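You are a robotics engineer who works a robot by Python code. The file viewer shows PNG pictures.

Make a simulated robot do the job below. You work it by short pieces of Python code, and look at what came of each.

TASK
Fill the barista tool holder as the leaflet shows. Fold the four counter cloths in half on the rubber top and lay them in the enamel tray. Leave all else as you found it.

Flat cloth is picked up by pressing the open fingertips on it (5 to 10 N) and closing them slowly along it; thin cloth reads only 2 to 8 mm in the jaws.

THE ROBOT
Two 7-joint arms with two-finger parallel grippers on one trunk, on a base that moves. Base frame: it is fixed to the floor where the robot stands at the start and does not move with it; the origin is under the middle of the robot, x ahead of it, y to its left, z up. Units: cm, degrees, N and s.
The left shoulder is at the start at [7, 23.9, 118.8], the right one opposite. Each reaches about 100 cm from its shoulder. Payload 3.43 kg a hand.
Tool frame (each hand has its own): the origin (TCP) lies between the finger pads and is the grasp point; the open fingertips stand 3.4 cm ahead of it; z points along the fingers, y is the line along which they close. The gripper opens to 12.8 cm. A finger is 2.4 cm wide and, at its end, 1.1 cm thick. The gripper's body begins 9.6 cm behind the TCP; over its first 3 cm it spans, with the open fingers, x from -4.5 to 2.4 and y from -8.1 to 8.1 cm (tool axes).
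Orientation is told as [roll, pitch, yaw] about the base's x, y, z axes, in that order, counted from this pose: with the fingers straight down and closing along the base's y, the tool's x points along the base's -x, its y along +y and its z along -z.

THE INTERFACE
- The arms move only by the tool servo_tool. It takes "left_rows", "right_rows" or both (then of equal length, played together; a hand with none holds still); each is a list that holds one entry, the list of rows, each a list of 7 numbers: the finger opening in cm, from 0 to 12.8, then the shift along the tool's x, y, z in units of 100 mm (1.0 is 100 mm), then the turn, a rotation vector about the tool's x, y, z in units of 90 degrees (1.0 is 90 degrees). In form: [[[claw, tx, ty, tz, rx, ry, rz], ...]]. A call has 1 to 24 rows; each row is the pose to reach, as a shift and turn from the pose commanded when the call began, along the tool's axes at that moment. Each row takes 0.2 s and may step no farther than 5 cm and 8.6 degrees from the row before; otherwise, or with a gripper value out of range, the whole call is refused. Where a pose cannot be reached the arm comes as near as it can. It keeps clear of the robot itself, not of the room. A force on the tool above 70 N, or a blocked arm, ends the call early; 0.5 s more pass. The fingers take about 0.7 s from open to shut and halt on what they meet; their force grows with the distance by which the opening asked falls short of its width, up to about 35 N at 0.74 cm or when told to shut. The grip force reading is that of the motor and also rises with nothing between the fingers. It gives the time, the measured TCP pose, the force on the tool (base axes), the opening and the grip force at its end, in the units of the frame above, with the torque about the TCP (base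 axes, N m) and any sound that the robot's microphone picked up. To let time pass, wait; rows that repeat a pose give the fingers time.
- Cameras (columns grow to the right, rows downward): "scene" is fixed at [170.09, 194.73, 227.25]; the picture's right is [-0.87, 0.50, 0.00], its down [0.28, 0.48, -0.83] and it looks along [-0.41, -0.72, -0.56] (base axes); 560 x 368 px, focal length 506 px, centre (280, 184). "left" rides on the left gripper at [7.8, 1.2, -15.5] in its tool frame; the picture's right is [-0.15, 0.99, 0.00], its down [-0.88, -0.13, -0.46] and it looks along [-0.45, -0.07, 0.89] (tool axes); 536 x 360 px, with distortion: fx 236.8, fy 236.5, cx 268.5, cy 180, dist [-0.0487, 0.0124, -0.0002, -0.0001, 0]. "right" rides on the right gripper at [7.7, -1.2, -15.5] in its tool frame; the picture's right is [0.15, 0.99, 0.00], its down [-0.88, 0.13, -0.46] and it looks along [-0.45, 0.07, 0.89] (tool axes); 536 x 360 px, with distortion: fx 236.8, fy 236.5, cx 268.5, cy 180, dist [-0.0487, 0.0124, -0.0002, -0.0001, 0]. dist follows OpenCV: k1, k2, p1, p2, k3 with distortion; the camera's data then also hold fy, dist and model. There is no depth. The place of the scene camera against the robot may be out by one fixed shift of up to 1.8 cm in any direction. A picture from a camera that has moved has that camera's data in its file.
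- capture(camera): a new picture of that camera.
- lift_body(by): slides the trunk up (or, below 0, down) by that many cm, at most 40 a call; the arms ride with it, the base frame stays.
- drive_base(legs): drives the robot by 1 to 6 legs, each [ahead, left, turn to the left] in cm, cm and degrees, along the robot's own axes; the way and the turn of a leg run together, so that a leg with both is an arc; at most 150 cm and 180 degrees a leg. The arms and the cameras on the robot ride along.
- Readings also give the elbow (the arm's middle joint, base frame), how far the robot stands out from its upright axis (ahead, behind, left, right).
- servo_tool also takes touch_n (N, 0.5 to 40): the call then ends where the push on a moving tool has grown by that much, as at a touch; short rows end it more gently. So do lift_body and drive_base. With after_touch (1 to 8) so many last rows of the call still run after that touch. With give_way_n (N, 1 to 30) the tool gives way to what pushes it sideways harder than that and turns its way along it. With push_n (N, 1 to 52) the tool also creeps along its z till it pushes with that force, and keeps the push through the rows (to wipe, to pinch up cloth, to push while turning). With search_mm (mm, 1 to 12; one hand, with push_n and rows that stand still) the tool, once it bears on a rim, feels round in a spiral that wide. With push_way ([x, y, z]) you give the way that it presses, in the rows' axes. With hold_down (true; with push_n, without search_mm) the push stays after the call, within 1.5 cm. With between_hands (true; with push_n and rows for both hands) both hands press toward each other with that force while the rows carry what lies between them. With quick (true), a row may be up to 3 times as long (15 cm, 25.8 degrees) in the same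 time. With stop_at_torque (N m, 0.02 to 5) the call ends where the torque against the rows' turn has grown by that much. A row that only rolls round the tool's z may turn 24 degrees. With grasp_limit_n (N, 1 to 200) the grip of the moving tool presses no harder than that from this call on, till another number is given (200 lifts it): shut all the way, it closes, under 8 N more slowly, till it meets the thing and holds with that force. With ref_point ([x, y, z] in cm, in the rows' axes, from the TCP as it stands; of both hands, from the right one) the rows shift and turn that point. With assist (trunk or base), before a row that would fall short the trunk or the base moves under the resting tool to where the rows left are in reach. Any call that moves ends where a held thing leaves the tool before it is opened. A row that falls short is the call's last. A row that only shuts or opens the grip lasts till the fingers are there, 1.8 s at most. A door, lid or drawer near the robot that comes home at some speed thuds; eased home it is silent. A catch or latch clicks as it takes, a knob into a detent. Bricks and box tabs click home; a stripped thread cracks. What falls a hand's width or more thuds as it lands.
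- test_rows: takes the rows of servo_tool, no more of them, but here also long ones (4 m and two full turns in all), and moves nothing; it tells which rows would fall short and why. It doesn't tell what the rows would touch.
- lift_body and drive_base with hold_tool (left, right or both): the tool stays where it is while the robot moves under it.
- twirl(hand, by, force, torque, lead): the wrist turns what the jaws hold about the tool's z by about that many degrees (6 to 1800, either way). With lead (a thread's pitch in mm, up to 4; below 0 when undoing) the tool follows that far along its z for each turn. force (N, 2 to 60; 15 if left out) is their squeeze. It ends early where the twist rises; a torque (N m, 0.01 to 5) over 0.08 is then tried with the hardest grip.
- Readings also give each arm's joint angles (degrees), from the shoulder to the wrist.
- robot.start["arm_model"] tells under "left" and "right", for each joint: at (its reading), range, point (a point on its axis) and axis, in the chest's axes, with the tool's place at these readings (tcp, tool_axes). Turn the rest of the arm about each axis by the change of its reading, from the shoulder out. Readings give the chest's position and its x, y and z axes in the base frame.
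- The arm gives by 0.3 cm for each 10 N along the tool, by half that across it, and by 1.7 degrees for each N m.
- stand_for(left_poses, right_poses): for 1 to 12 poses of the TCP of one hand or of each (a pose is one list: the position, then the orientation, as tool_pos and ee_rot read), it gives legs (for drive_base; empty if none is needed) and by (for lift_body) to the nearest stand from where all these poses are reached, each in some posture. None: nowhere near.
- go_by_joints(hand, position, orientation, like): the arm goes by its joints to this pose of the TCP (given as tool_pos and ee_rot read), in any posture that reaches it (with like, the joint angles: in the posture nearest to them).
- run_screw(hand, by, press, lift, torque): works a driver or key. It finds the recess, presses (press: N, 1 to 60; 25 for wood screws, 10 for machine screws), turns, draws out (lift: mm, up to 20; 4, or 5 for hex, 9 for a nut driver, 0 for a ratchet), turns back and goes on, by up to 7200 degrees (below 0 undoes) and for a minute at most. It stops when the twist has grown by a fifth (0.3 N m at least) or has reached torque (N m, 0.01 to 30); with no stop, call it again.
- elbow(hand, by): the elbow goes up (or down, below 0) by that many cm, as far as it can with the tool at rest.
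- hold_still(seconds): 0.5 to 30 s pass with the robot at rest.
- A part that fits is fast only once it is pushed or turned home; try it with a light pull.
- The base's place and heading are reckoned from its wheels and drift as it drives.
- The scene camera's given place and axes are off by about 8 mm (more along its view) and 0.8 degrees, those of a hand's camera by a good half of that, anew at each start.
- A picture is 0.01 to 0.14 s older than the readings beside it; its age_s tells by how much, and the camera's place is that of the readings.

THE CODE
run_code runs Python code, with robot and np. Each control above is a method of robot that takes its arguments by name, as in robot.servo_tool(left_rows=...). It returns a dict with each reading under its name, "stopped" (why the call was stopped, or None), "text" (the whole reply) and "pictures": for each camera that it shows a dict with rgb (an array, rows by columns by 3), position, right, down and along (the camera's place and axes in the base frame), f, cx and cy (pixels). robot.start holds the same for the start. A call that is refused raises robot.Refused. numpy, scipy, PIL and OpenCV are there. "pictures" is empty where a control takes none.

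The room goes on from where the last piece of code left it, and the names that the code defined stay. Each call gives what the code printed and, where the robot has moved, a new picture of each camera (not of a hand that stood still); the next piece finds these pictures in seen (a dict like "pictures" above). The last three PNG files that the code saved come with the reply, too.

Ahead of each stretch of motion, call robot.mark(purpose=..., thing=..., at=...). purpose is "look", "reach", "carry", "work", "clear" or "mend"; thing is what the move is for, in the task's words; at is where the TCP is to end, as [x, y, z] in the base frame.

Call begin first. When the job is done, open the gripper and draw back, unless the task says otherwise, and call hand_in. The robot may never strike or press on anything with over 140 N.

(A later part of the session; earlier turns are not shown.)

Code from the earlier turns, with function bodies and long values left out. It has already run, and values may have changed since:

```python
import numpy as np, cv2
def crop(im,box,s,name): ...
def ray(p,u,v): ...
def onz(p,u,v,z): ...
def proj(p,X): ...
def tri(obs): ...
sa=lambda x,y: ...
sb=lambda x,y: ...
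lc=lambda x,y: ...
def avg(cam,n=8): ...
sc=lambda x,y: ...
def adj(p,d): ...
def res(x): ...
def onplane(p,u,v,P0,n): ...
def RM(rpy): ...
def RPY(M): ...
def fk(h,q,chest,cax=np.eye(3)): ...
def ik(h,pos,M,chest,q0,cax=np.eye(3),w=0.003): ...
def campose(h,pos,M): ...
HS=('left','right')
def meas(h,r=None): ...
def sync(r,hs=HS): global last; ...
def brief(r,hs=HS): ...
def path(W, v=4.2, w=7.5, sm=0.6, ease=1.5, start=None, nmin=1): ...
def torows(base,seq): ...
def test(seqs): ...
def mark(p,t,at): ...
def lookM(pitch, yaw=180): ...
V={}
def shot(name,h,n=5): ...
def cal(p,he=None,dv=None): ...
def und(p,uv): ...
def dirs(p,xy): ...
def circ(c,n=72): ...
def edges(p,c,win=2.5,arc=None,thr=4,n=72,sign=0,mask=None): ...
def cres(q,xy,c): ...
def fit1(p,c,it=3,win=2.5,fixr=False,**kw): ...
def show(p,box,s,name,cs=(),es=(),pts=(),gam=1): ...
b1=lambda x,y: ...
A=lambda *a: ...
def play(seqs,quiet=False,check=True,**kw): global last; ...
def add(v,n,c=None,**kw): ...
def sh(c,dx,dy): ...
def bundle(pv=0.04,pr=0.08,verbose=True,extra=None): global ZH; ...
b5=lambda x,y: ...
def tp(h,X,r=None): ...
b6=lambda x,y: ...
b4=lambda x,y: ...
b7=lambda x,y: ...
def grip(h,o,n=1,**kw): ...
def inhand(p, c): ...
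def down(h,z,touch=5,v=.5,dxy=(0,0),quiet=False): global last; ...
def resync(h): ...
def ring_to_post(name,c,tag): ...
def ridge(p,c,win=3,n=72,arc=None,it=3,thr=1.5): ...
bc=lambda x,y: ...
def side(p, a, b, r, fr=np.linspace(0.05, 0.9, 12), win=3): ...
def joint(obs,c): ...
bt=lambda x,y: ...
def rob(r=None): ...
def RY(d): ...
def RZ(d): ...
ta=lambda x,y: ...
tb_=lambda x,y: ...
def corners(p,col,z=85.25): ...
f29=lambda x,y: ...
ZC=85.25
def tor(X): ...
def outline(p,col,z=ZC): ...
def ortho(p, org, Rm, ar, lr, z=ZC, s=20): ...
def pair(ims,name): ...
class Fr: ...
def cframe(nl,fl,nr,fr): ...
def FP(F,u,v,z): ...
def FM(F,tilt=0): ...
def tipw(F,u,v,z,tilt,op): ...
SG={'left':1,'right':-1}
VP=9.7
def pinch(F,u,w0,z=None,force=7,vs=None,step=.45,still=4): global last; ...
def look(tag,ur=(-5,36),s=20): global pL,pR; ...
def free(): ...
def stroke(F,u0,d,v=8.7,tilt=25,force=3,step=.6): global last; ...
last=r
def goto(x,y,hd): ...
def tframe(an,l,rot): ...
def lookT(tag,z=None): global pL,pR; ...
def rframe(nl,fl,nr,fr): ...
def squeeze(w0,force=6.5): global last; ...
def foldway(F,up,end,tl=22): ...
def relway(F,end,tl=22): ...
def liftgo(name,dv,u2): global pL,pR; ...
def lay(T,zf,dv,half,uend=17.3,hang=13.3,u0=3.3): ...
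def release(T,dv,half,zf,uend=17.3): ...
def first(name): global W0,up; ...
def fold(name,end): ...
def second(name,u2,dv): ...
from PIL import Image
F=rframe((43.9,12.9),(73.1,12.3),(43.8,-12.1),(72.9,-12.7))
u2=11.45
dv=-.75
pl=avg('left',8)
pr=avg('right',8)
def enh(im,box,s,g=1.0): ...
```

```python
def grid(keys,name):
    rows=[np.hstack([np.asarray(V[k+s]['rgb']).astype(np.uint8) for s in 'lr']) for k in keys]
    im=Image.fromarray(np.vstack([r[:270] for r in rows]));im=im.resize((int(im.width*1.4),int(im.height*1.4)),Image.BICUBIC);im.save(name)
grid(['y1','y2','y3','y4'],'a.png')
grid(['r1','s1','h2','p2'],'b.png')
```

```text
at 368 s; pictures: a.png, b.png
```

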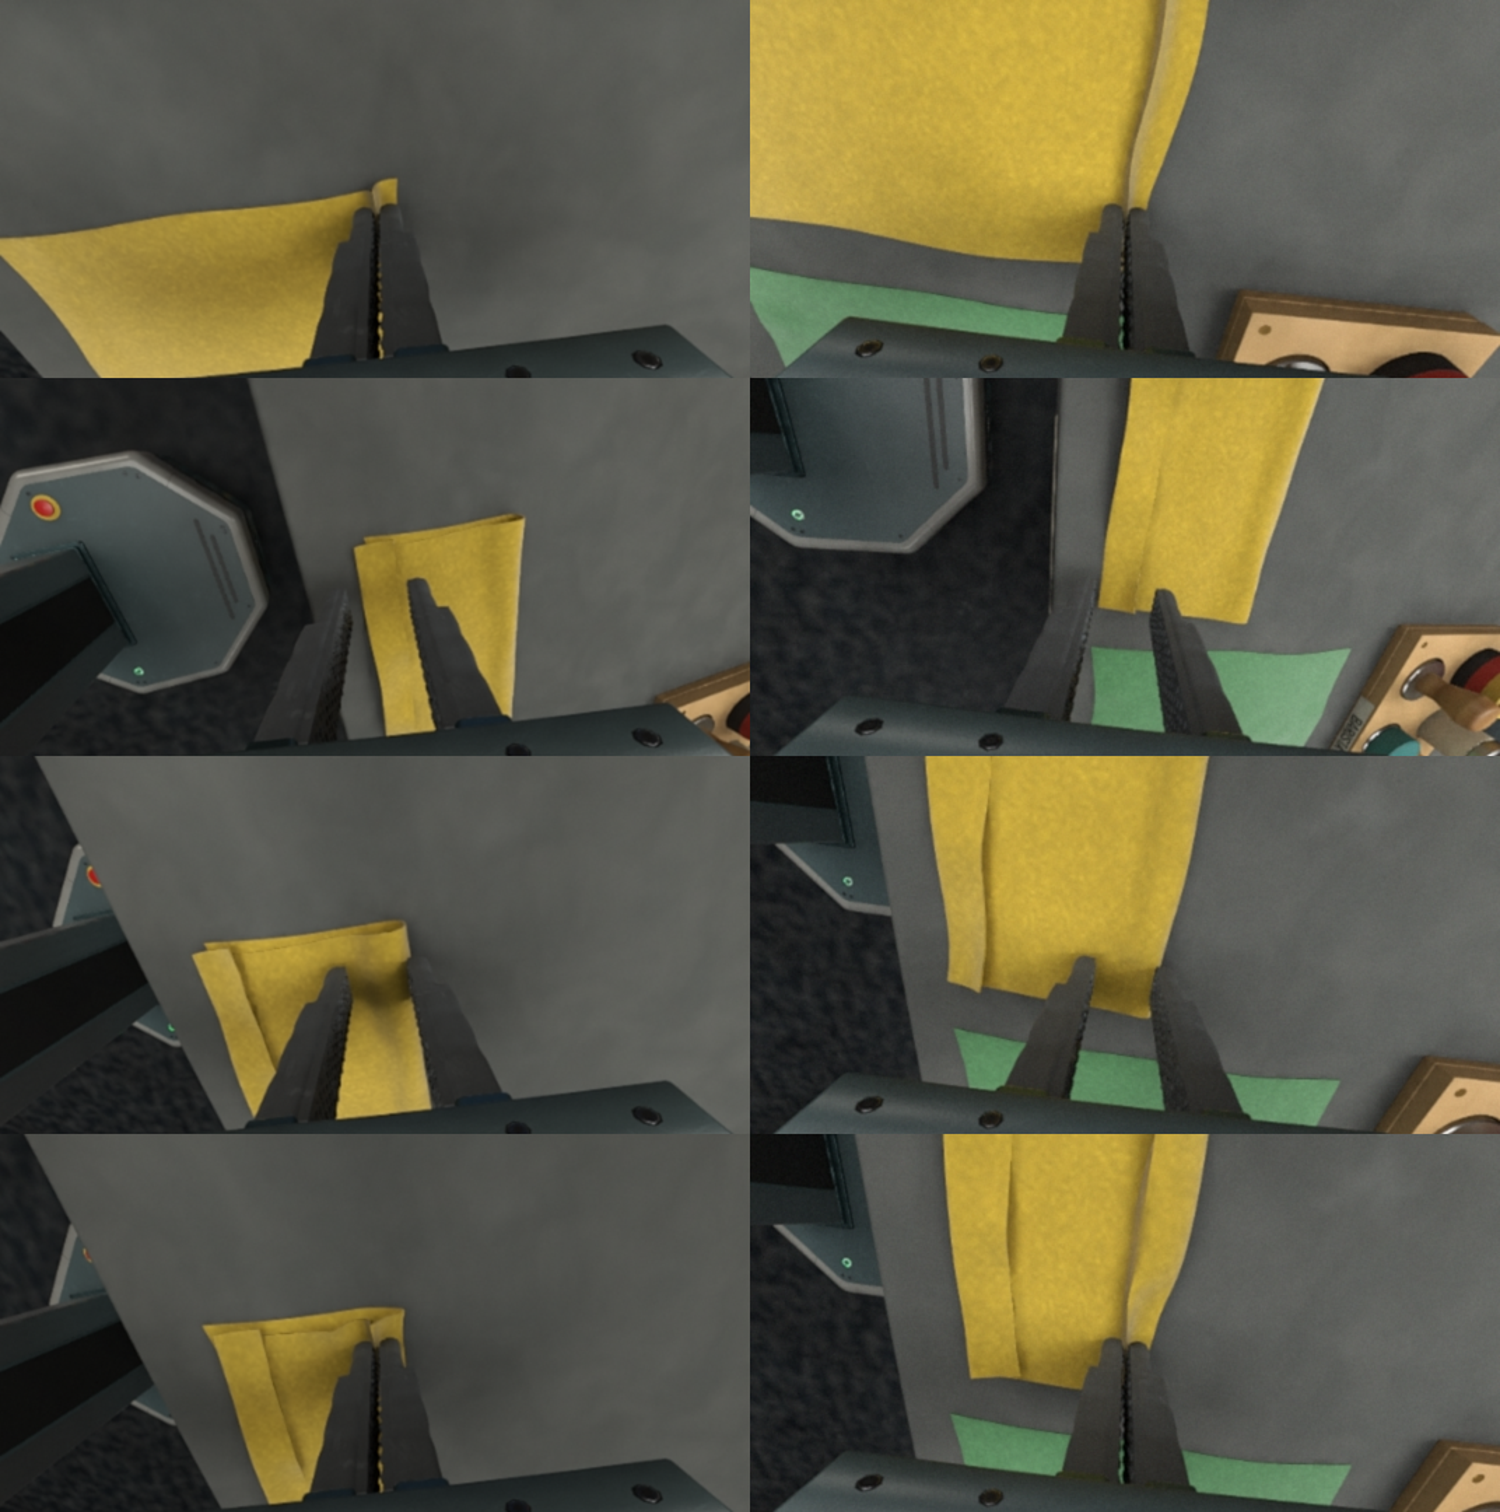

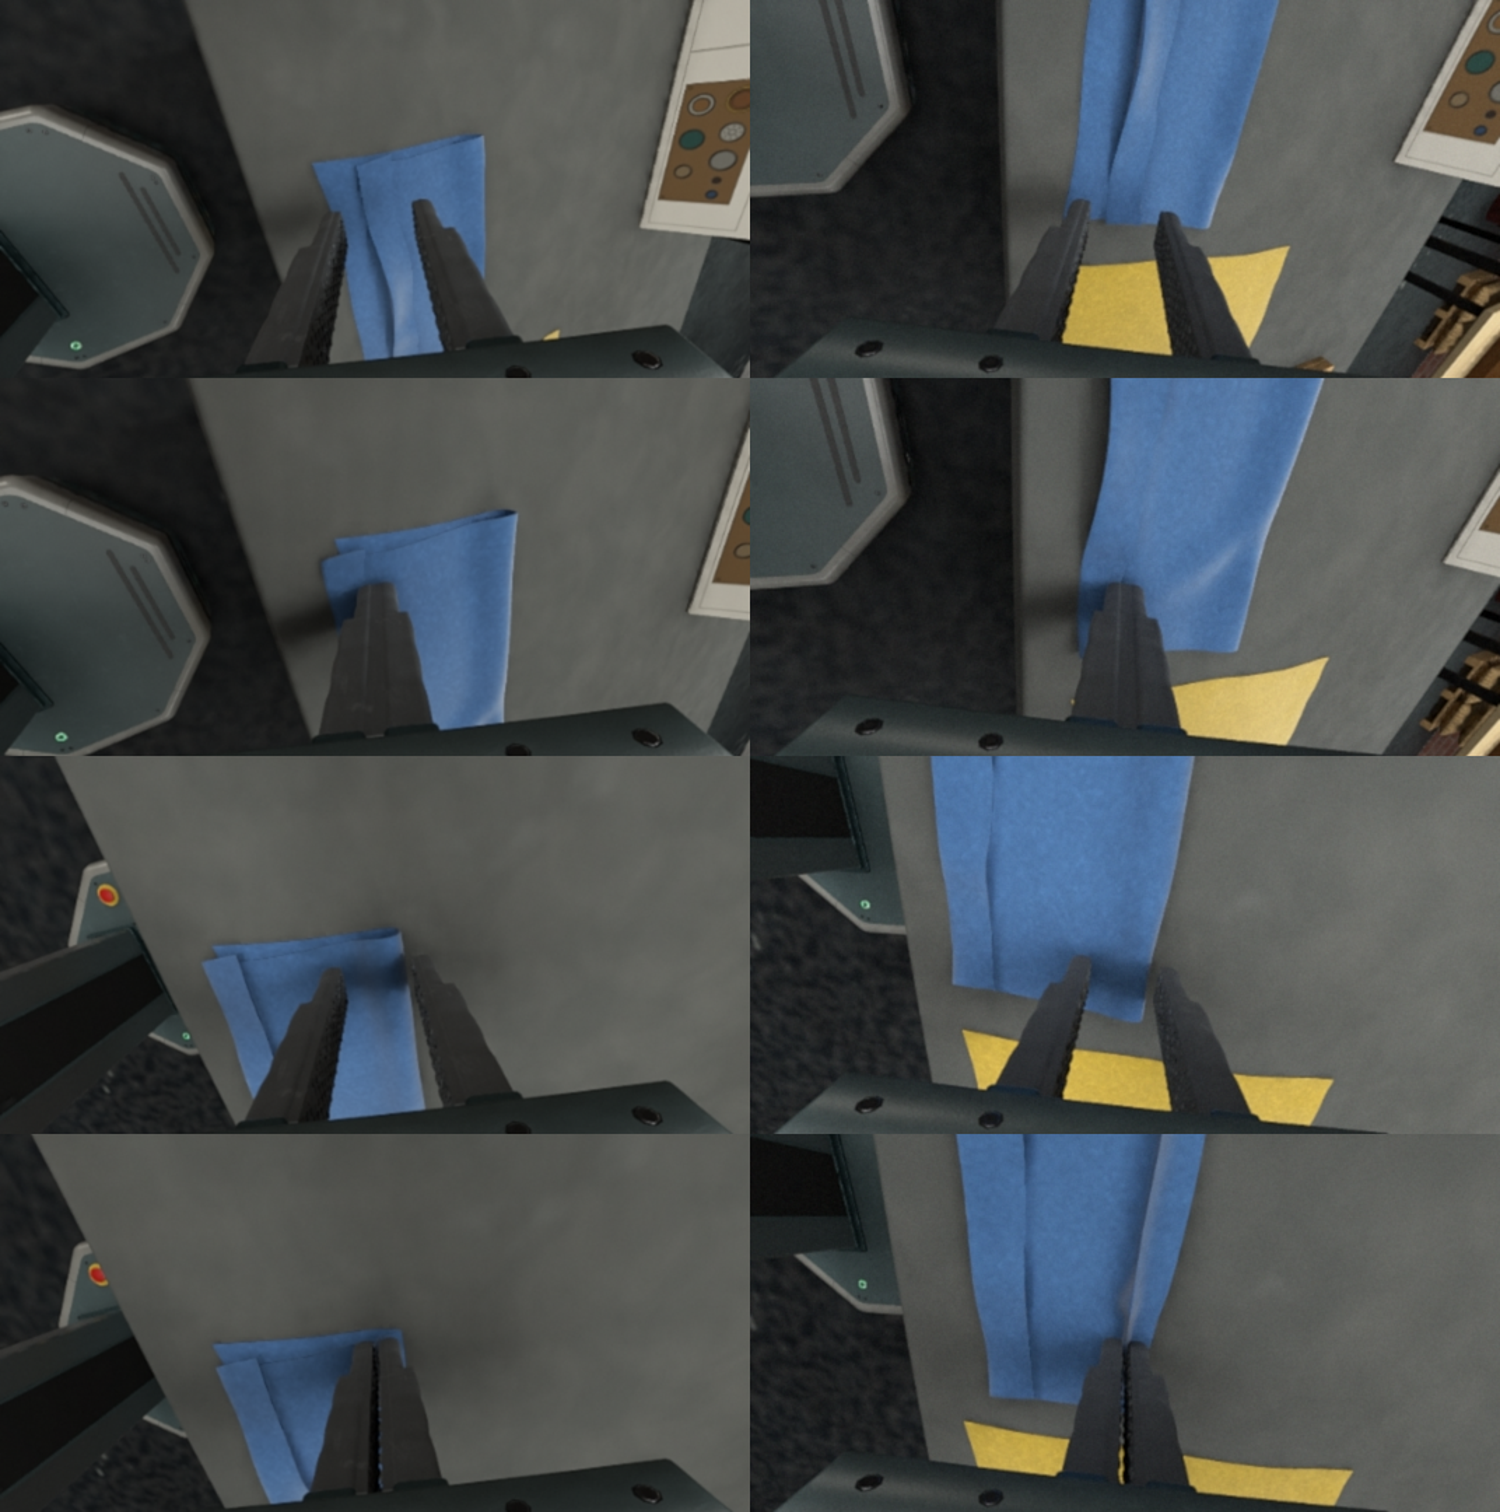

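```python
W={h:[tipw(F,u2-.7,dv+SG[h]*VP,ZC+3.0,0,0)] for h in HS}
mark('carry','red counter cloth',W['left'][-1][0])
r=play(path(W,v=1.2))
look('x5',(-6,30))
```

```text
t 369.8 stopped: None
  left [95.23, 87.46, 91.54] [-0.2, 0.2, 90.0] F [-0.2, 0.5, -0.5] T [-0.04, -0.03, -0.02] open 0.22 gf 34.8 q [72.9, 28.8, -86.8, 107.6, 74.1, -89.9, -12.3] el [105.9, 55.3, 116.5]
  right [95.23, 106.95, 91.63] [0.0, 0.0, 89.7] F [0.0, -0.7, 0.0] T [0.07, 0.02, 0.0] open 0.18 gf 35.6 q [83.5, 29.2, -101.0, 108.6, -100.3, 78.5, -7.9] el [103.6, 139.0, 122.81]
  > left joints allow a turn about the tool's z of: [160.0, -190.0]
  > right joints allow a turn about the tool's z of: [180.0, -160.0]
at 370 s; pictures: scene, right, left, a.png, b.png
```

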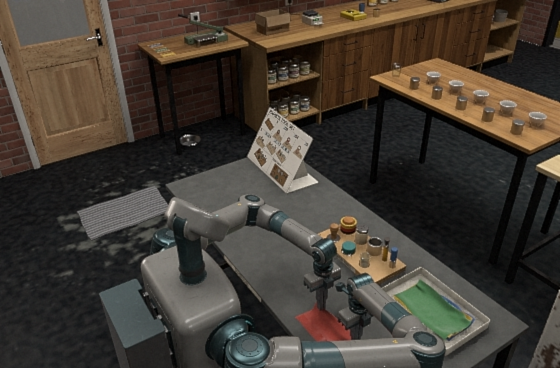

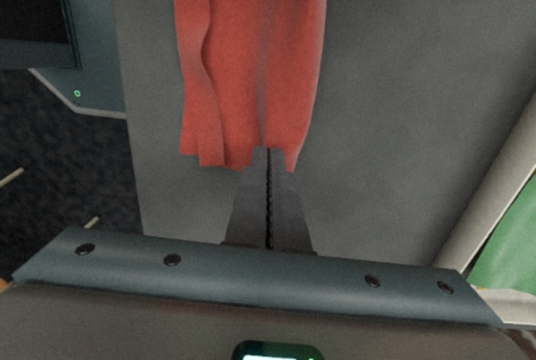

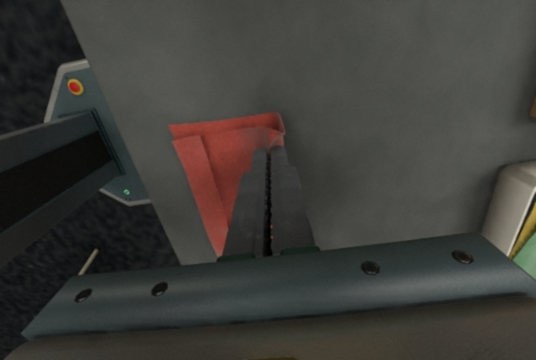

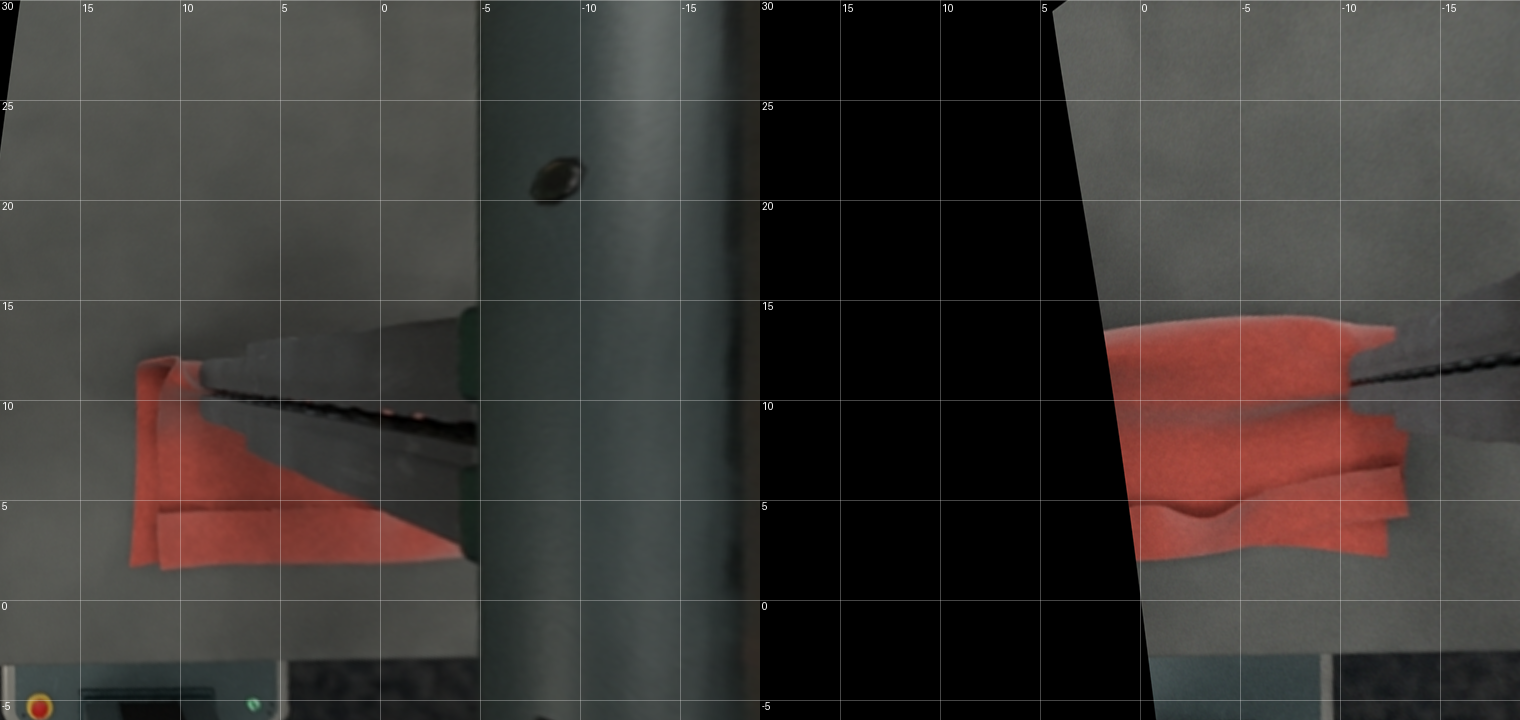

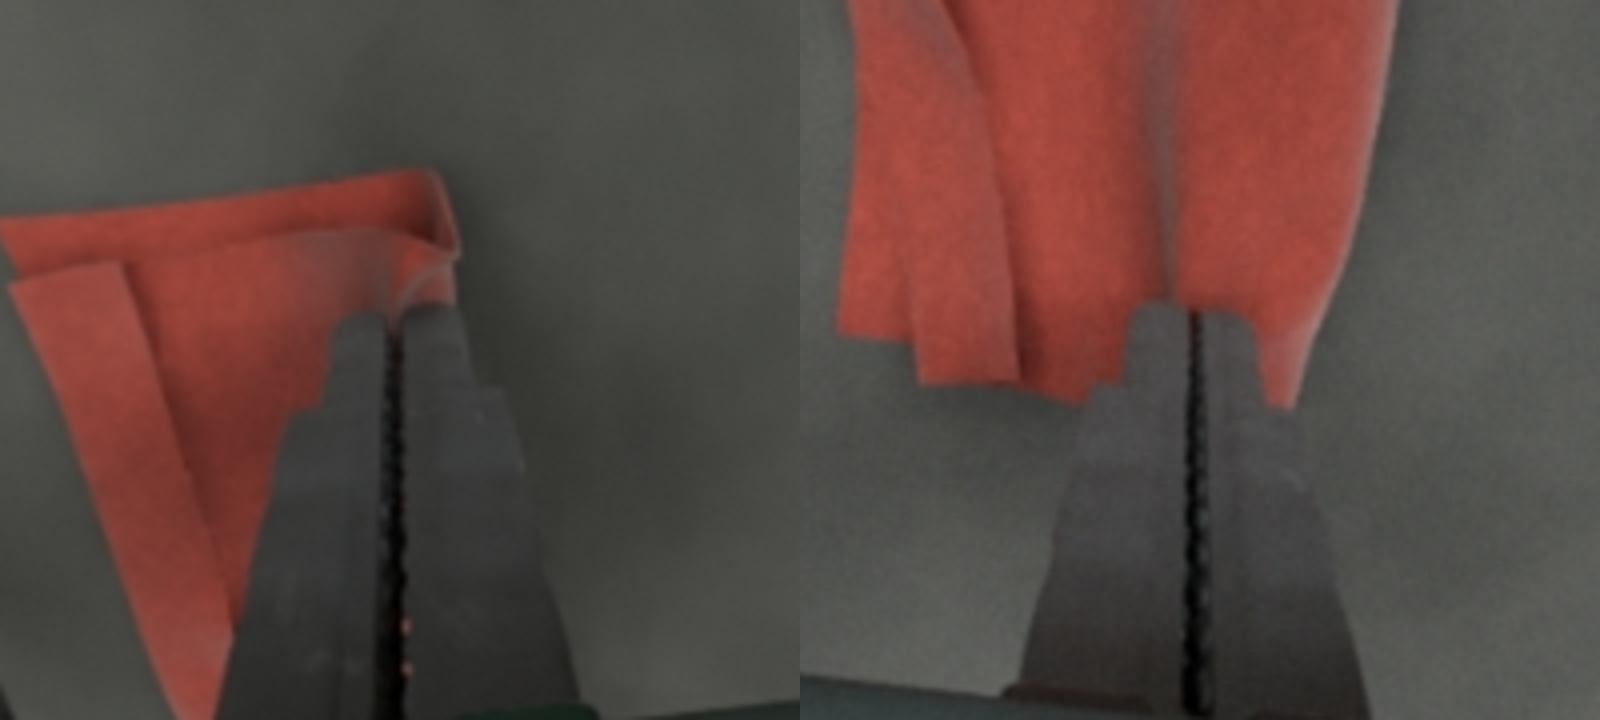

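```python
W={h:[tipw(F,u2-1.8,dv+SG[h]*VP,ZC+8,0,0),tipw(F,u2,dv+SG[h]*VP,ZC+22,0,0)] for h in HS}
mark('carry','red counter cloth',W['left'][-1][0])
r=play(path(W,v=2.4))
pL=shot('x6l','left',4);pR=shot('x6r','right',4)
S3=avg('scene',8);crop(S3['rgb'],(280,230,420,368),8,'c.png')
pair([enh(pL['rgb'],(200,30,340,200),5),enh(pR['rgb'],(200,0,340,170),5)],'a.png')
```

```text
t 373.0 stopped: None
  left [94.58, 87.49, 110.56] [-0.1, 0.2, 90.0] F [0.4, 0.2, -0.2] T [0.0, 0.06, -0.01] open 0.22 gf 35.2 q [91.1, 28.5, -80.9, 108.8, 93.8, -99.0, -10.2] el [104.2, 55.4, 129.1]
  right [94.44, 106.93, 110.61] [0.0, 0.1, 89.7] F [0.4, 0.1, 0.2] T [-0.09, 0.08, 0.0] open 0.18 gf 35.0 q [99.1, 30.0, -91.6, 109.4, -81.8, 90.1, -9.7] el [104.0, 139.6, 133.9]
  > left joints allow a turn about the tool's z of: [160.0, -180.0]
  > right joints allow a turn about the tool's z of: [180.0, -160.0]
at 374 s; pictures: scene, right, left, c.png, a.png
```

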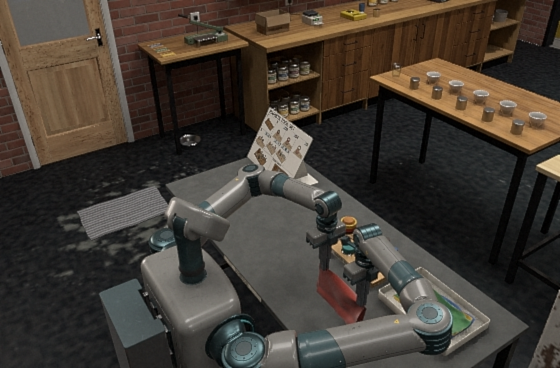

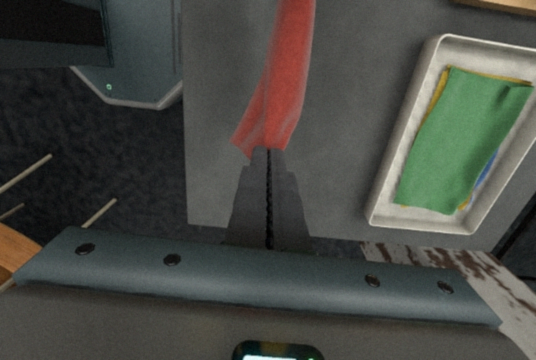

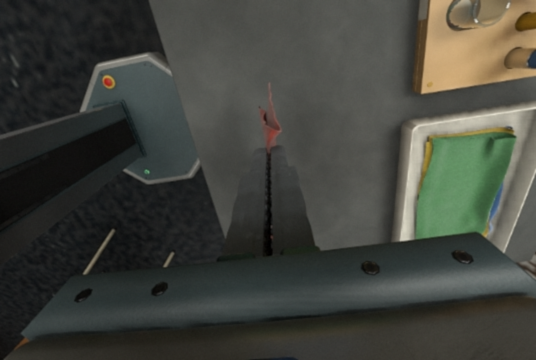

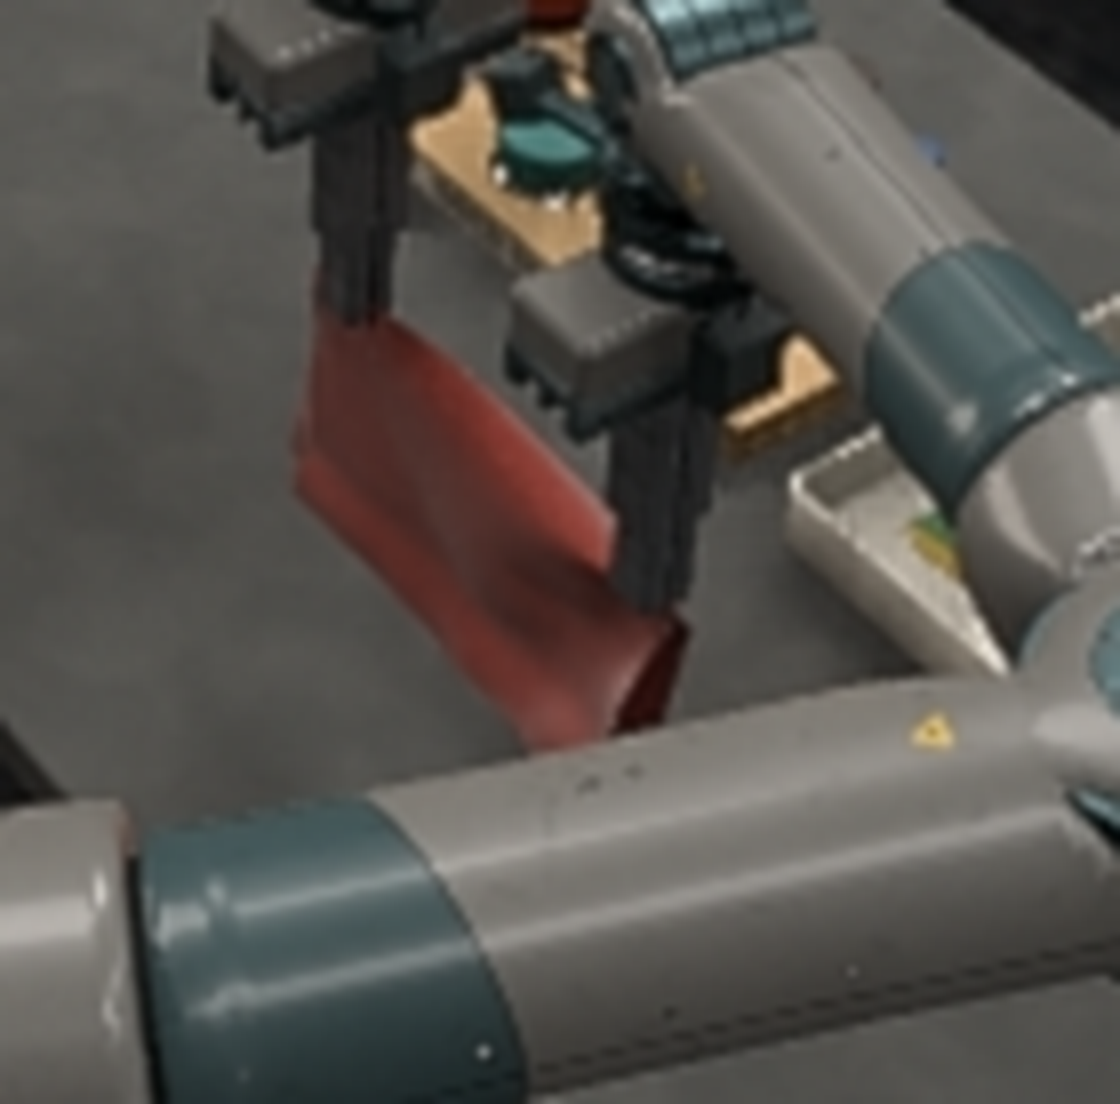

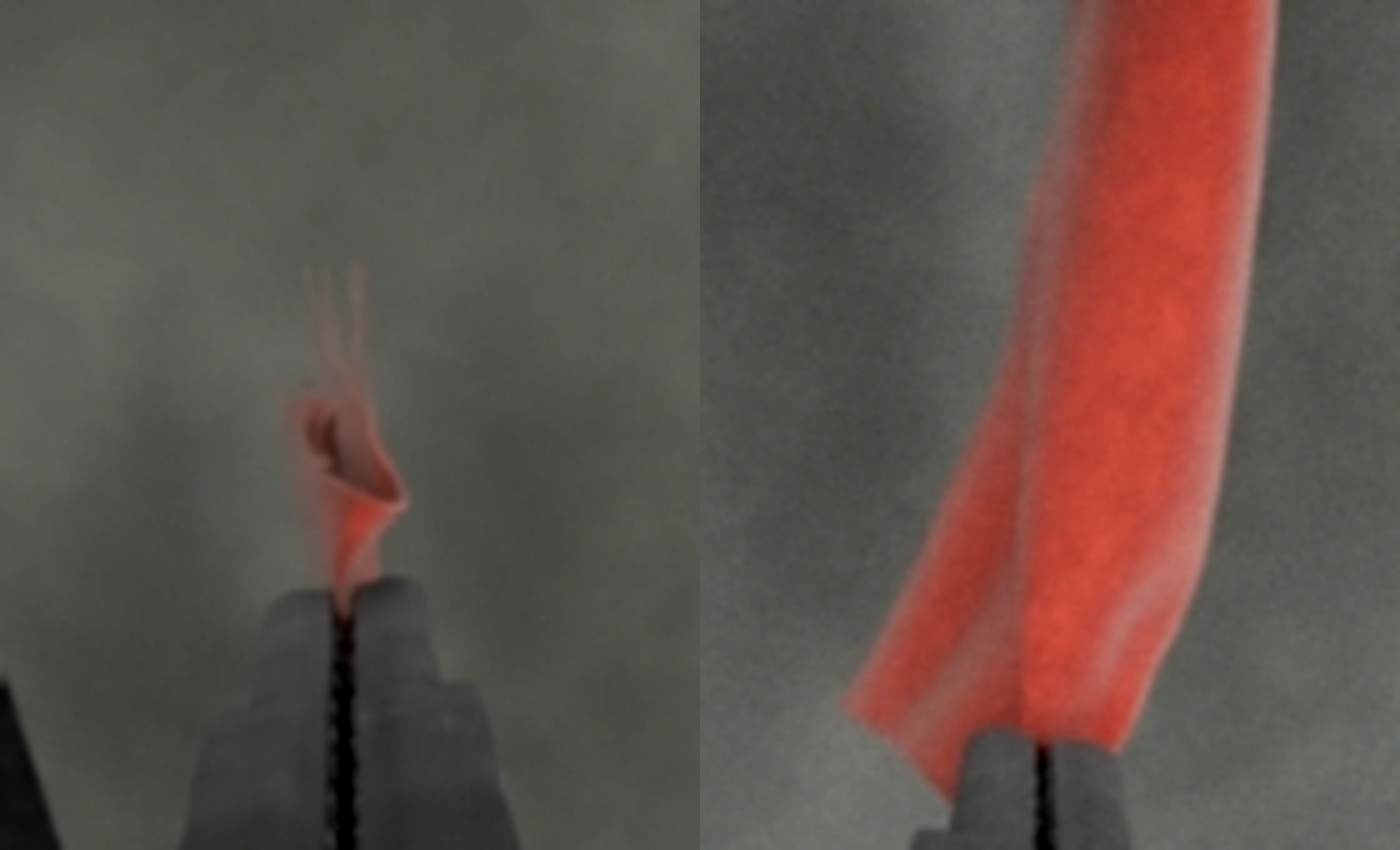

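```python
robot.hold_still(seconds=1.0)
pL=shot('x6l','left',4);pR=shot('x6r','right',4)
S3=avg('scene',10)
def projS(S,P):
    d=np.array(P,float)-np.array(S['position']);z=d@np.array(S['along'])
    return np.array([S['cx']+S['f']*(d@np.array(S['right']))/z,S['cy']+S['f']*(d@np.array(S['down']))/z])
box=(305,255,380,335);s=14
im=Image.fromarray(np.asarray(S3['rgb']).astype(np.uint8)).crop(box).resize(((box[2]-box[0])*s,(box[3]-box[1])*s),Image.LANCZOS)
im=Image.fromarray(np.clip(np.asarray(im)*1.6,0,255).astype(np.uint8));im.save('c.png')
for h in HS:
    tip=np.array(last[h+'_tool_pos'])-[0,0,3.4]
    print(h,[np.round((projS(S3,tip-[0,0,d])-box[:2])*s) for d in (0,5,10,15)])
pair([enh(pL['rgb'],(200,30,340,200),5),enh(pR['rgb'],(200,0,340,170),5)],'a.png')
pair([enh(V['tl']['rgb'],(200,30,340,200),5),enh(V['tr']['rgb'],(200,0,340,170),5)],'b.png')
```

```text
left [array([129.,  92.]), array([122., 240.]), array([115., 384.]), array([108., 523.])]
right [array([602., 594.]), array([585., 746.]), array([570., 893.]), array([ 555., 1035.])]
at 375 s; pictures: scene, c.png, a.png, b.png
```

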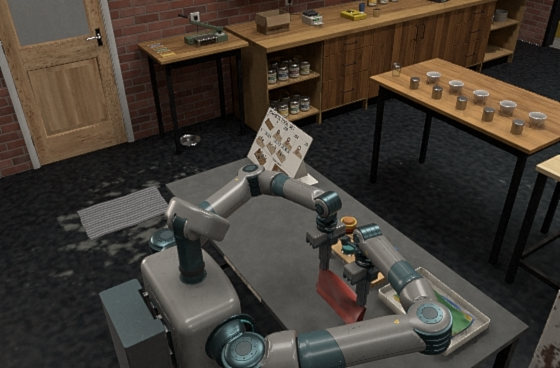

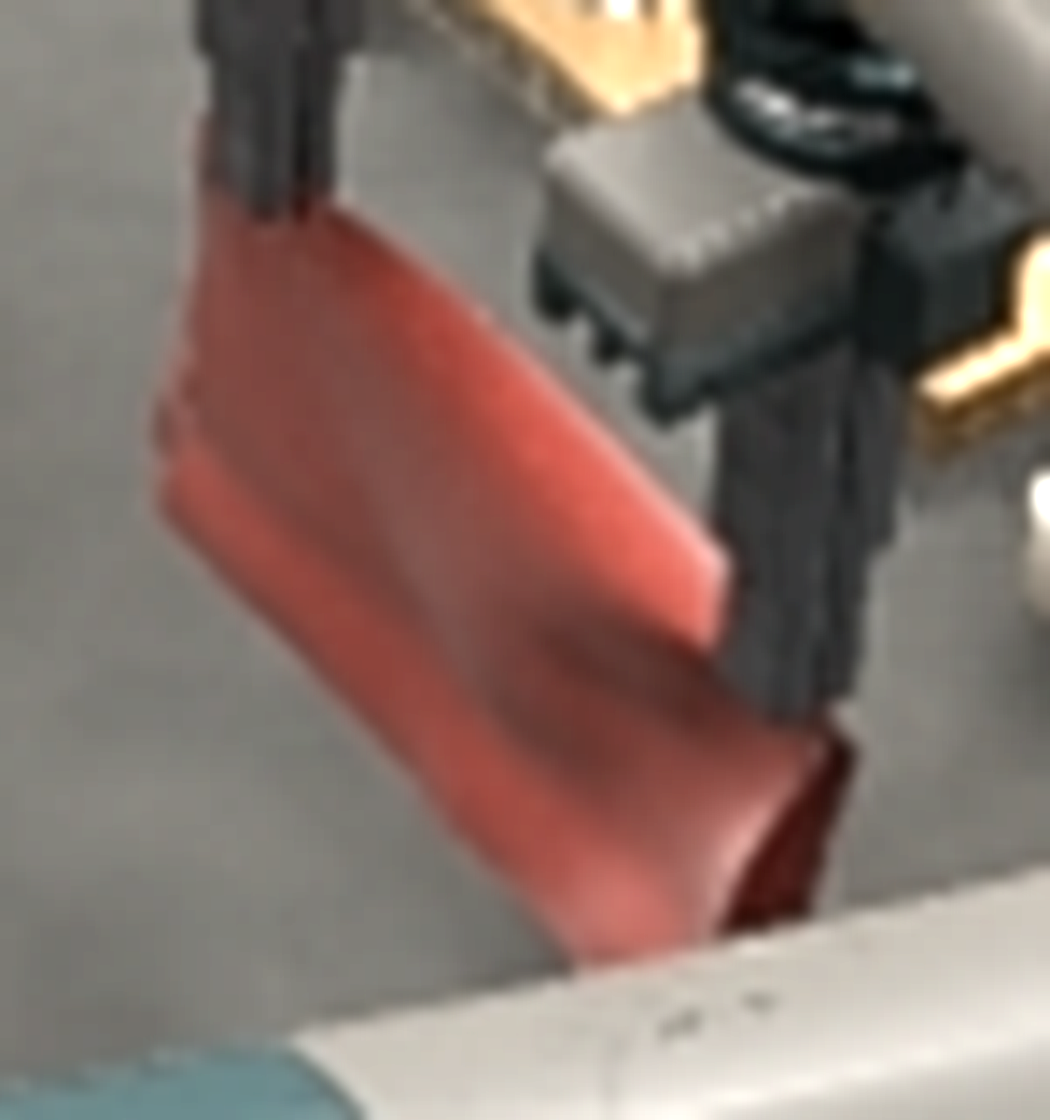

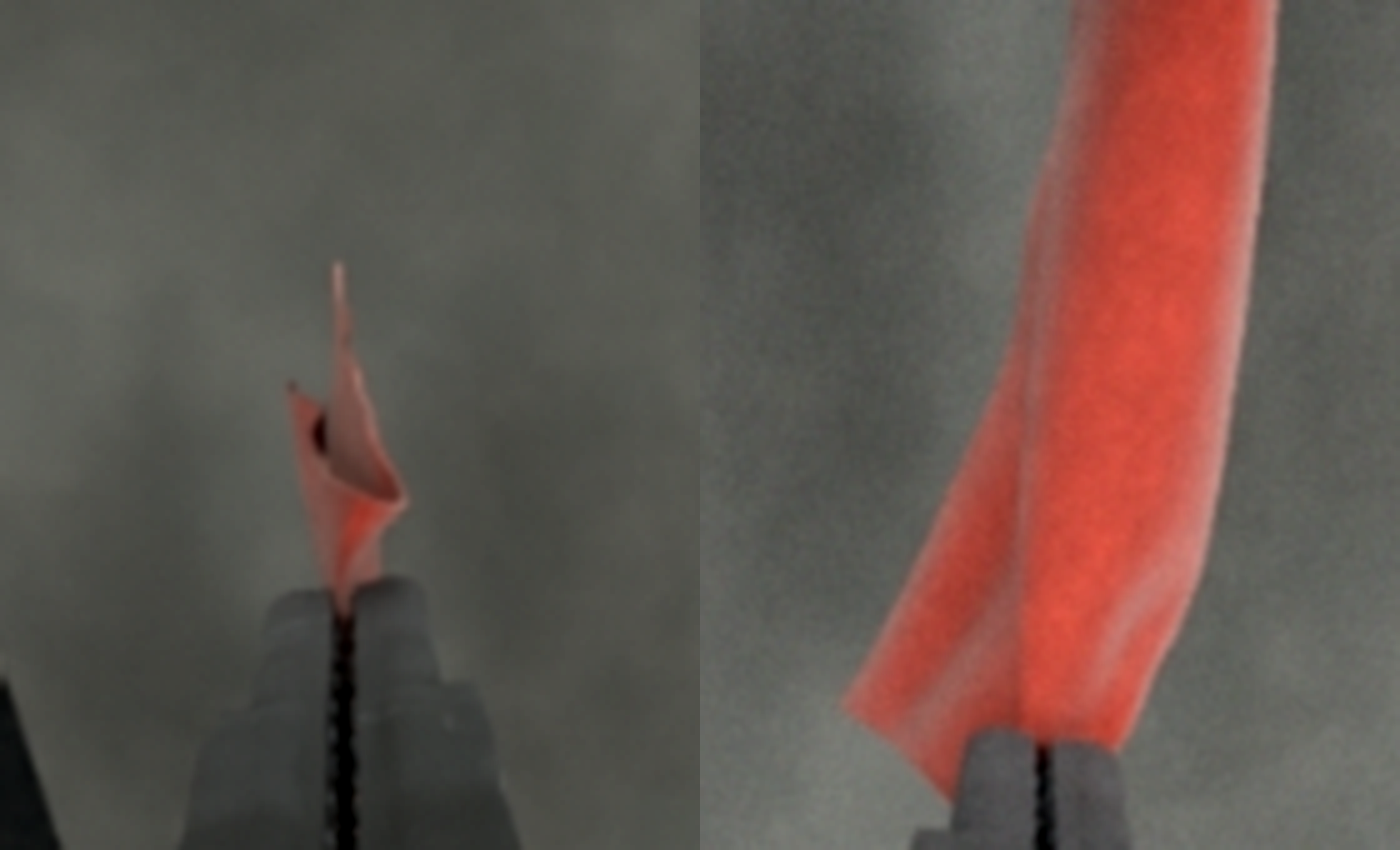

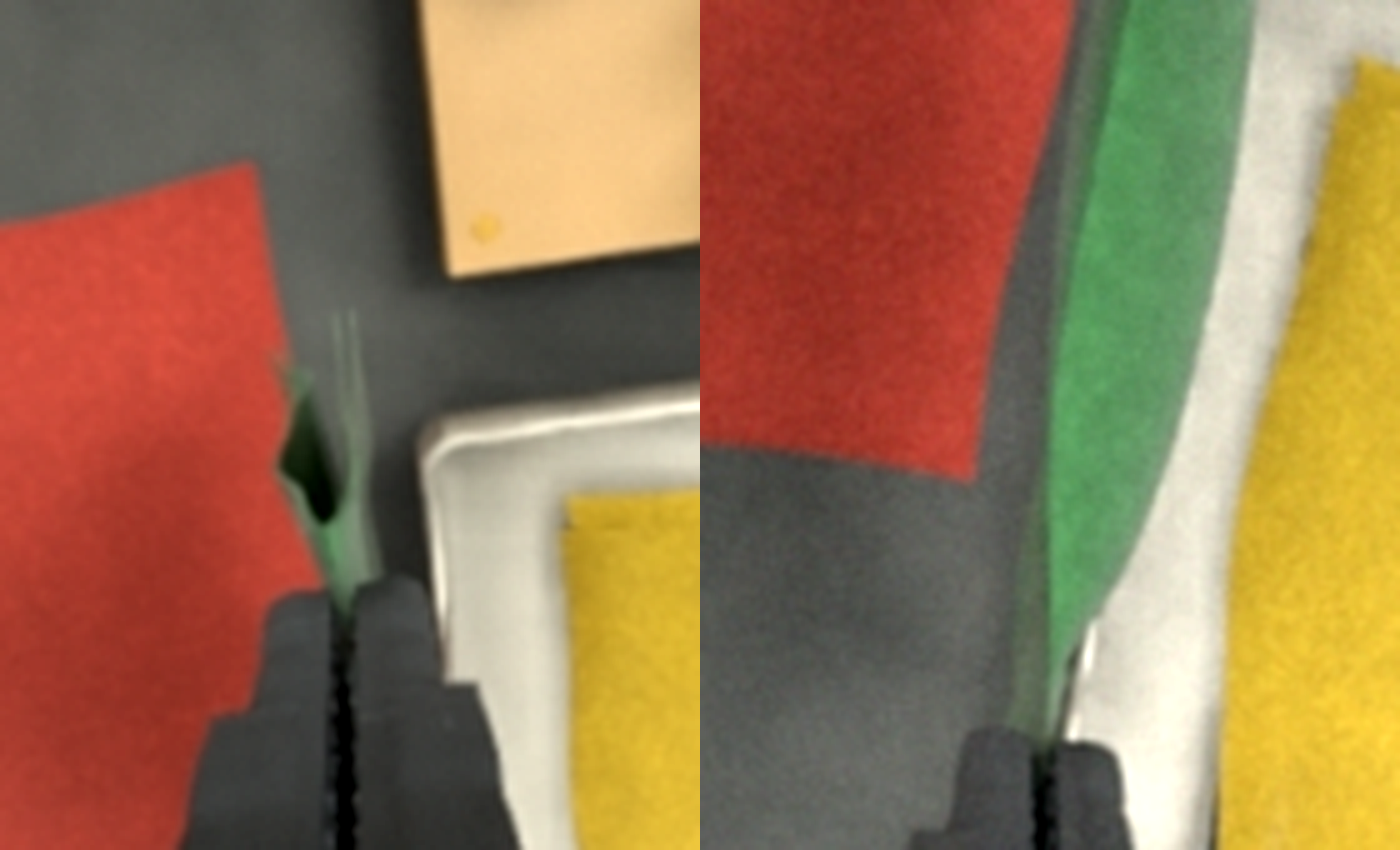

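```python
import cv2
def rayP(p,px):
    K=np.array([[236.8,0,268.5],[0,236.5,180],[0,0,1]]);D=np.array([-0.0487,0.0124,-0.0002,-0.0001,0])
    x,y=cv2.undistortPoints(np.array([[px]],float),K,D)[0,0]
    d=np.array(p['along'])+x*np.array(p['right'])+y*np.array(p['down'])
    return np.array(p['position'],float),d/np.linalg.norm(d)
off=np.array([170,127.])
a0=np.array([160,505.]);a1=np.array([575,965.]);n=np.array([a1[1]-a0[1],a0[0]-a1[0]]);n/=np.linalg.norm(n)
def sp(P): return (projS(S3,P)-box[:2])*s+off
def loc(P): return F.R.T@(P-F.o)
for nm,p,q in [('R corner',pR,(200+(845-700)/5,710/5)),('R mid',pR,(200+(925-700)/5,540/5)),('R mid2',pR,(200+(1005-700)/5,370/5)),('L near corner',pL,(200+292/5,30+385/5)),('L far corner',pL,(200+338/5,30+262/5))]:
    c,d=rayP(p,q);ts=np.linspace(15,45,600);e=np.array([(sp(c+t*d)-a0)@n for t in ts]);i=np.argmin(abs(e));P=c+ts[i]*d
    print(nm,np.round(loc(P),1),'below tips',round(107.2-P[2],1),np.round(sp(P)),round(e[i],1))
    print('    ',[ (k,np.round(loc(c+d*((107.2-k-c[2])/d[2]))[:2],1).tolist()) for k in (6,8,10,12,14,16)])
```

```text
R corner [  7.2 -11.5 100.7] below tips 6.5 [ 624. 1020.] -0.1
     [(6, [7.2, -11.4]), (8, [7.0, -12.1]), (10, [6.7, -12.8]), (12, [6.5, -13.4]), (14, [6.2, -14.1]), (16, [5.9, -14.8])]
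R mid [ 8.4 -8.  98.4] below tips 8.8 [575. 965.] -0.4
     [(6, [8.6, -7.5]), (8, [8.5, -7.9]), (10, [8.3, -8.3]), (12, [8.2, -8.6]), (14, [8.0, -9.0]), (16, [7.9, -9.4])]
R mid2 [ 9.7 -4.3 96.1] below tips 11.1 [525. 909.] 0.1
     [(6, [9.8, -4.1]), (8, [9.8, -4.2]), (10, [9.7, -4.3]), (12, [9.7, -4.4]), (14, [9.6, -4.5]), (16, [9.6, -4.6])]
L near corner [10.3 11.4 94.3] below tips 12.9 [196. 545.] -0.3
     [(6, [10.8, 12.5]), (8, [10.7, 12.1]), (10, [10.5, 11.8]), (12, [10.4, 11.5]), (14, [10.3, 11.2]), (16, [10.1, 10.8])]
L far corner [11.9 14.  91.5] below tips 15.7 [191. 539.] -0.3
     [(6, [12.1, 14.7]), (8, [12.1, 14.5]), (10, [12.0, 14.4]), (12, [12.0, 14.2]), (14, [12.0, 14.1]), (16, [11.9, 13.9])]
at 375 s; pictures: none, as the robot has not moved
```

```python
ue=26.0
W={h:[tipw(F,11.6,dv+SG[h]*VP,ZC+17,0,0),tipw(F,15.0,dv+SG[h]*VP,ZC+12,0,0),tipw(F,ue-2.5,dv+SG[h]*VP,ZC+3.4,0,0),tipw(F,ue,dv+SG[h]*VP,ZC+1.1,0,0)] for h in HS}
mark('mend','red counter cloth',W['right'][-1][0])
r=play(path(W,v=[2.0,1.8,1.6,1.2]))
look('x7',(2,34))
```

```text
t 379.6 stopped: None
  left [80.04, 87.54, 89.65] [-0.2, 0.2, 90.0] F [0.5, 0.1, 0.7] T [0.04, 0.09, 0.01] open 0.22 gf 35.5 q [76.3, 18.6, -88.4, 72.8, 78.2, -83.6, -36.0] el [102.8, 62.5, 118.1]
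  right [79.99, 106.93, 89.65] [0.0, 0.0, 89.7] F [0.9, 0.2, 0.7] T [-0.08, 0.14, 0.02] open 0.18 gf 35.5 q [81.8, 19.8, -98.6, 74.2, -94.8, 76.8, -33.4] el [101.5, 132.4, 121.5]
  > left joints allow a turn about the tool's z of: [130.0, -210.0]
  > right joints allow a turn about the tool's z of: [210.0, -130.0]
at 380 s; pictures: scene, right, left, a.png, b.png
```

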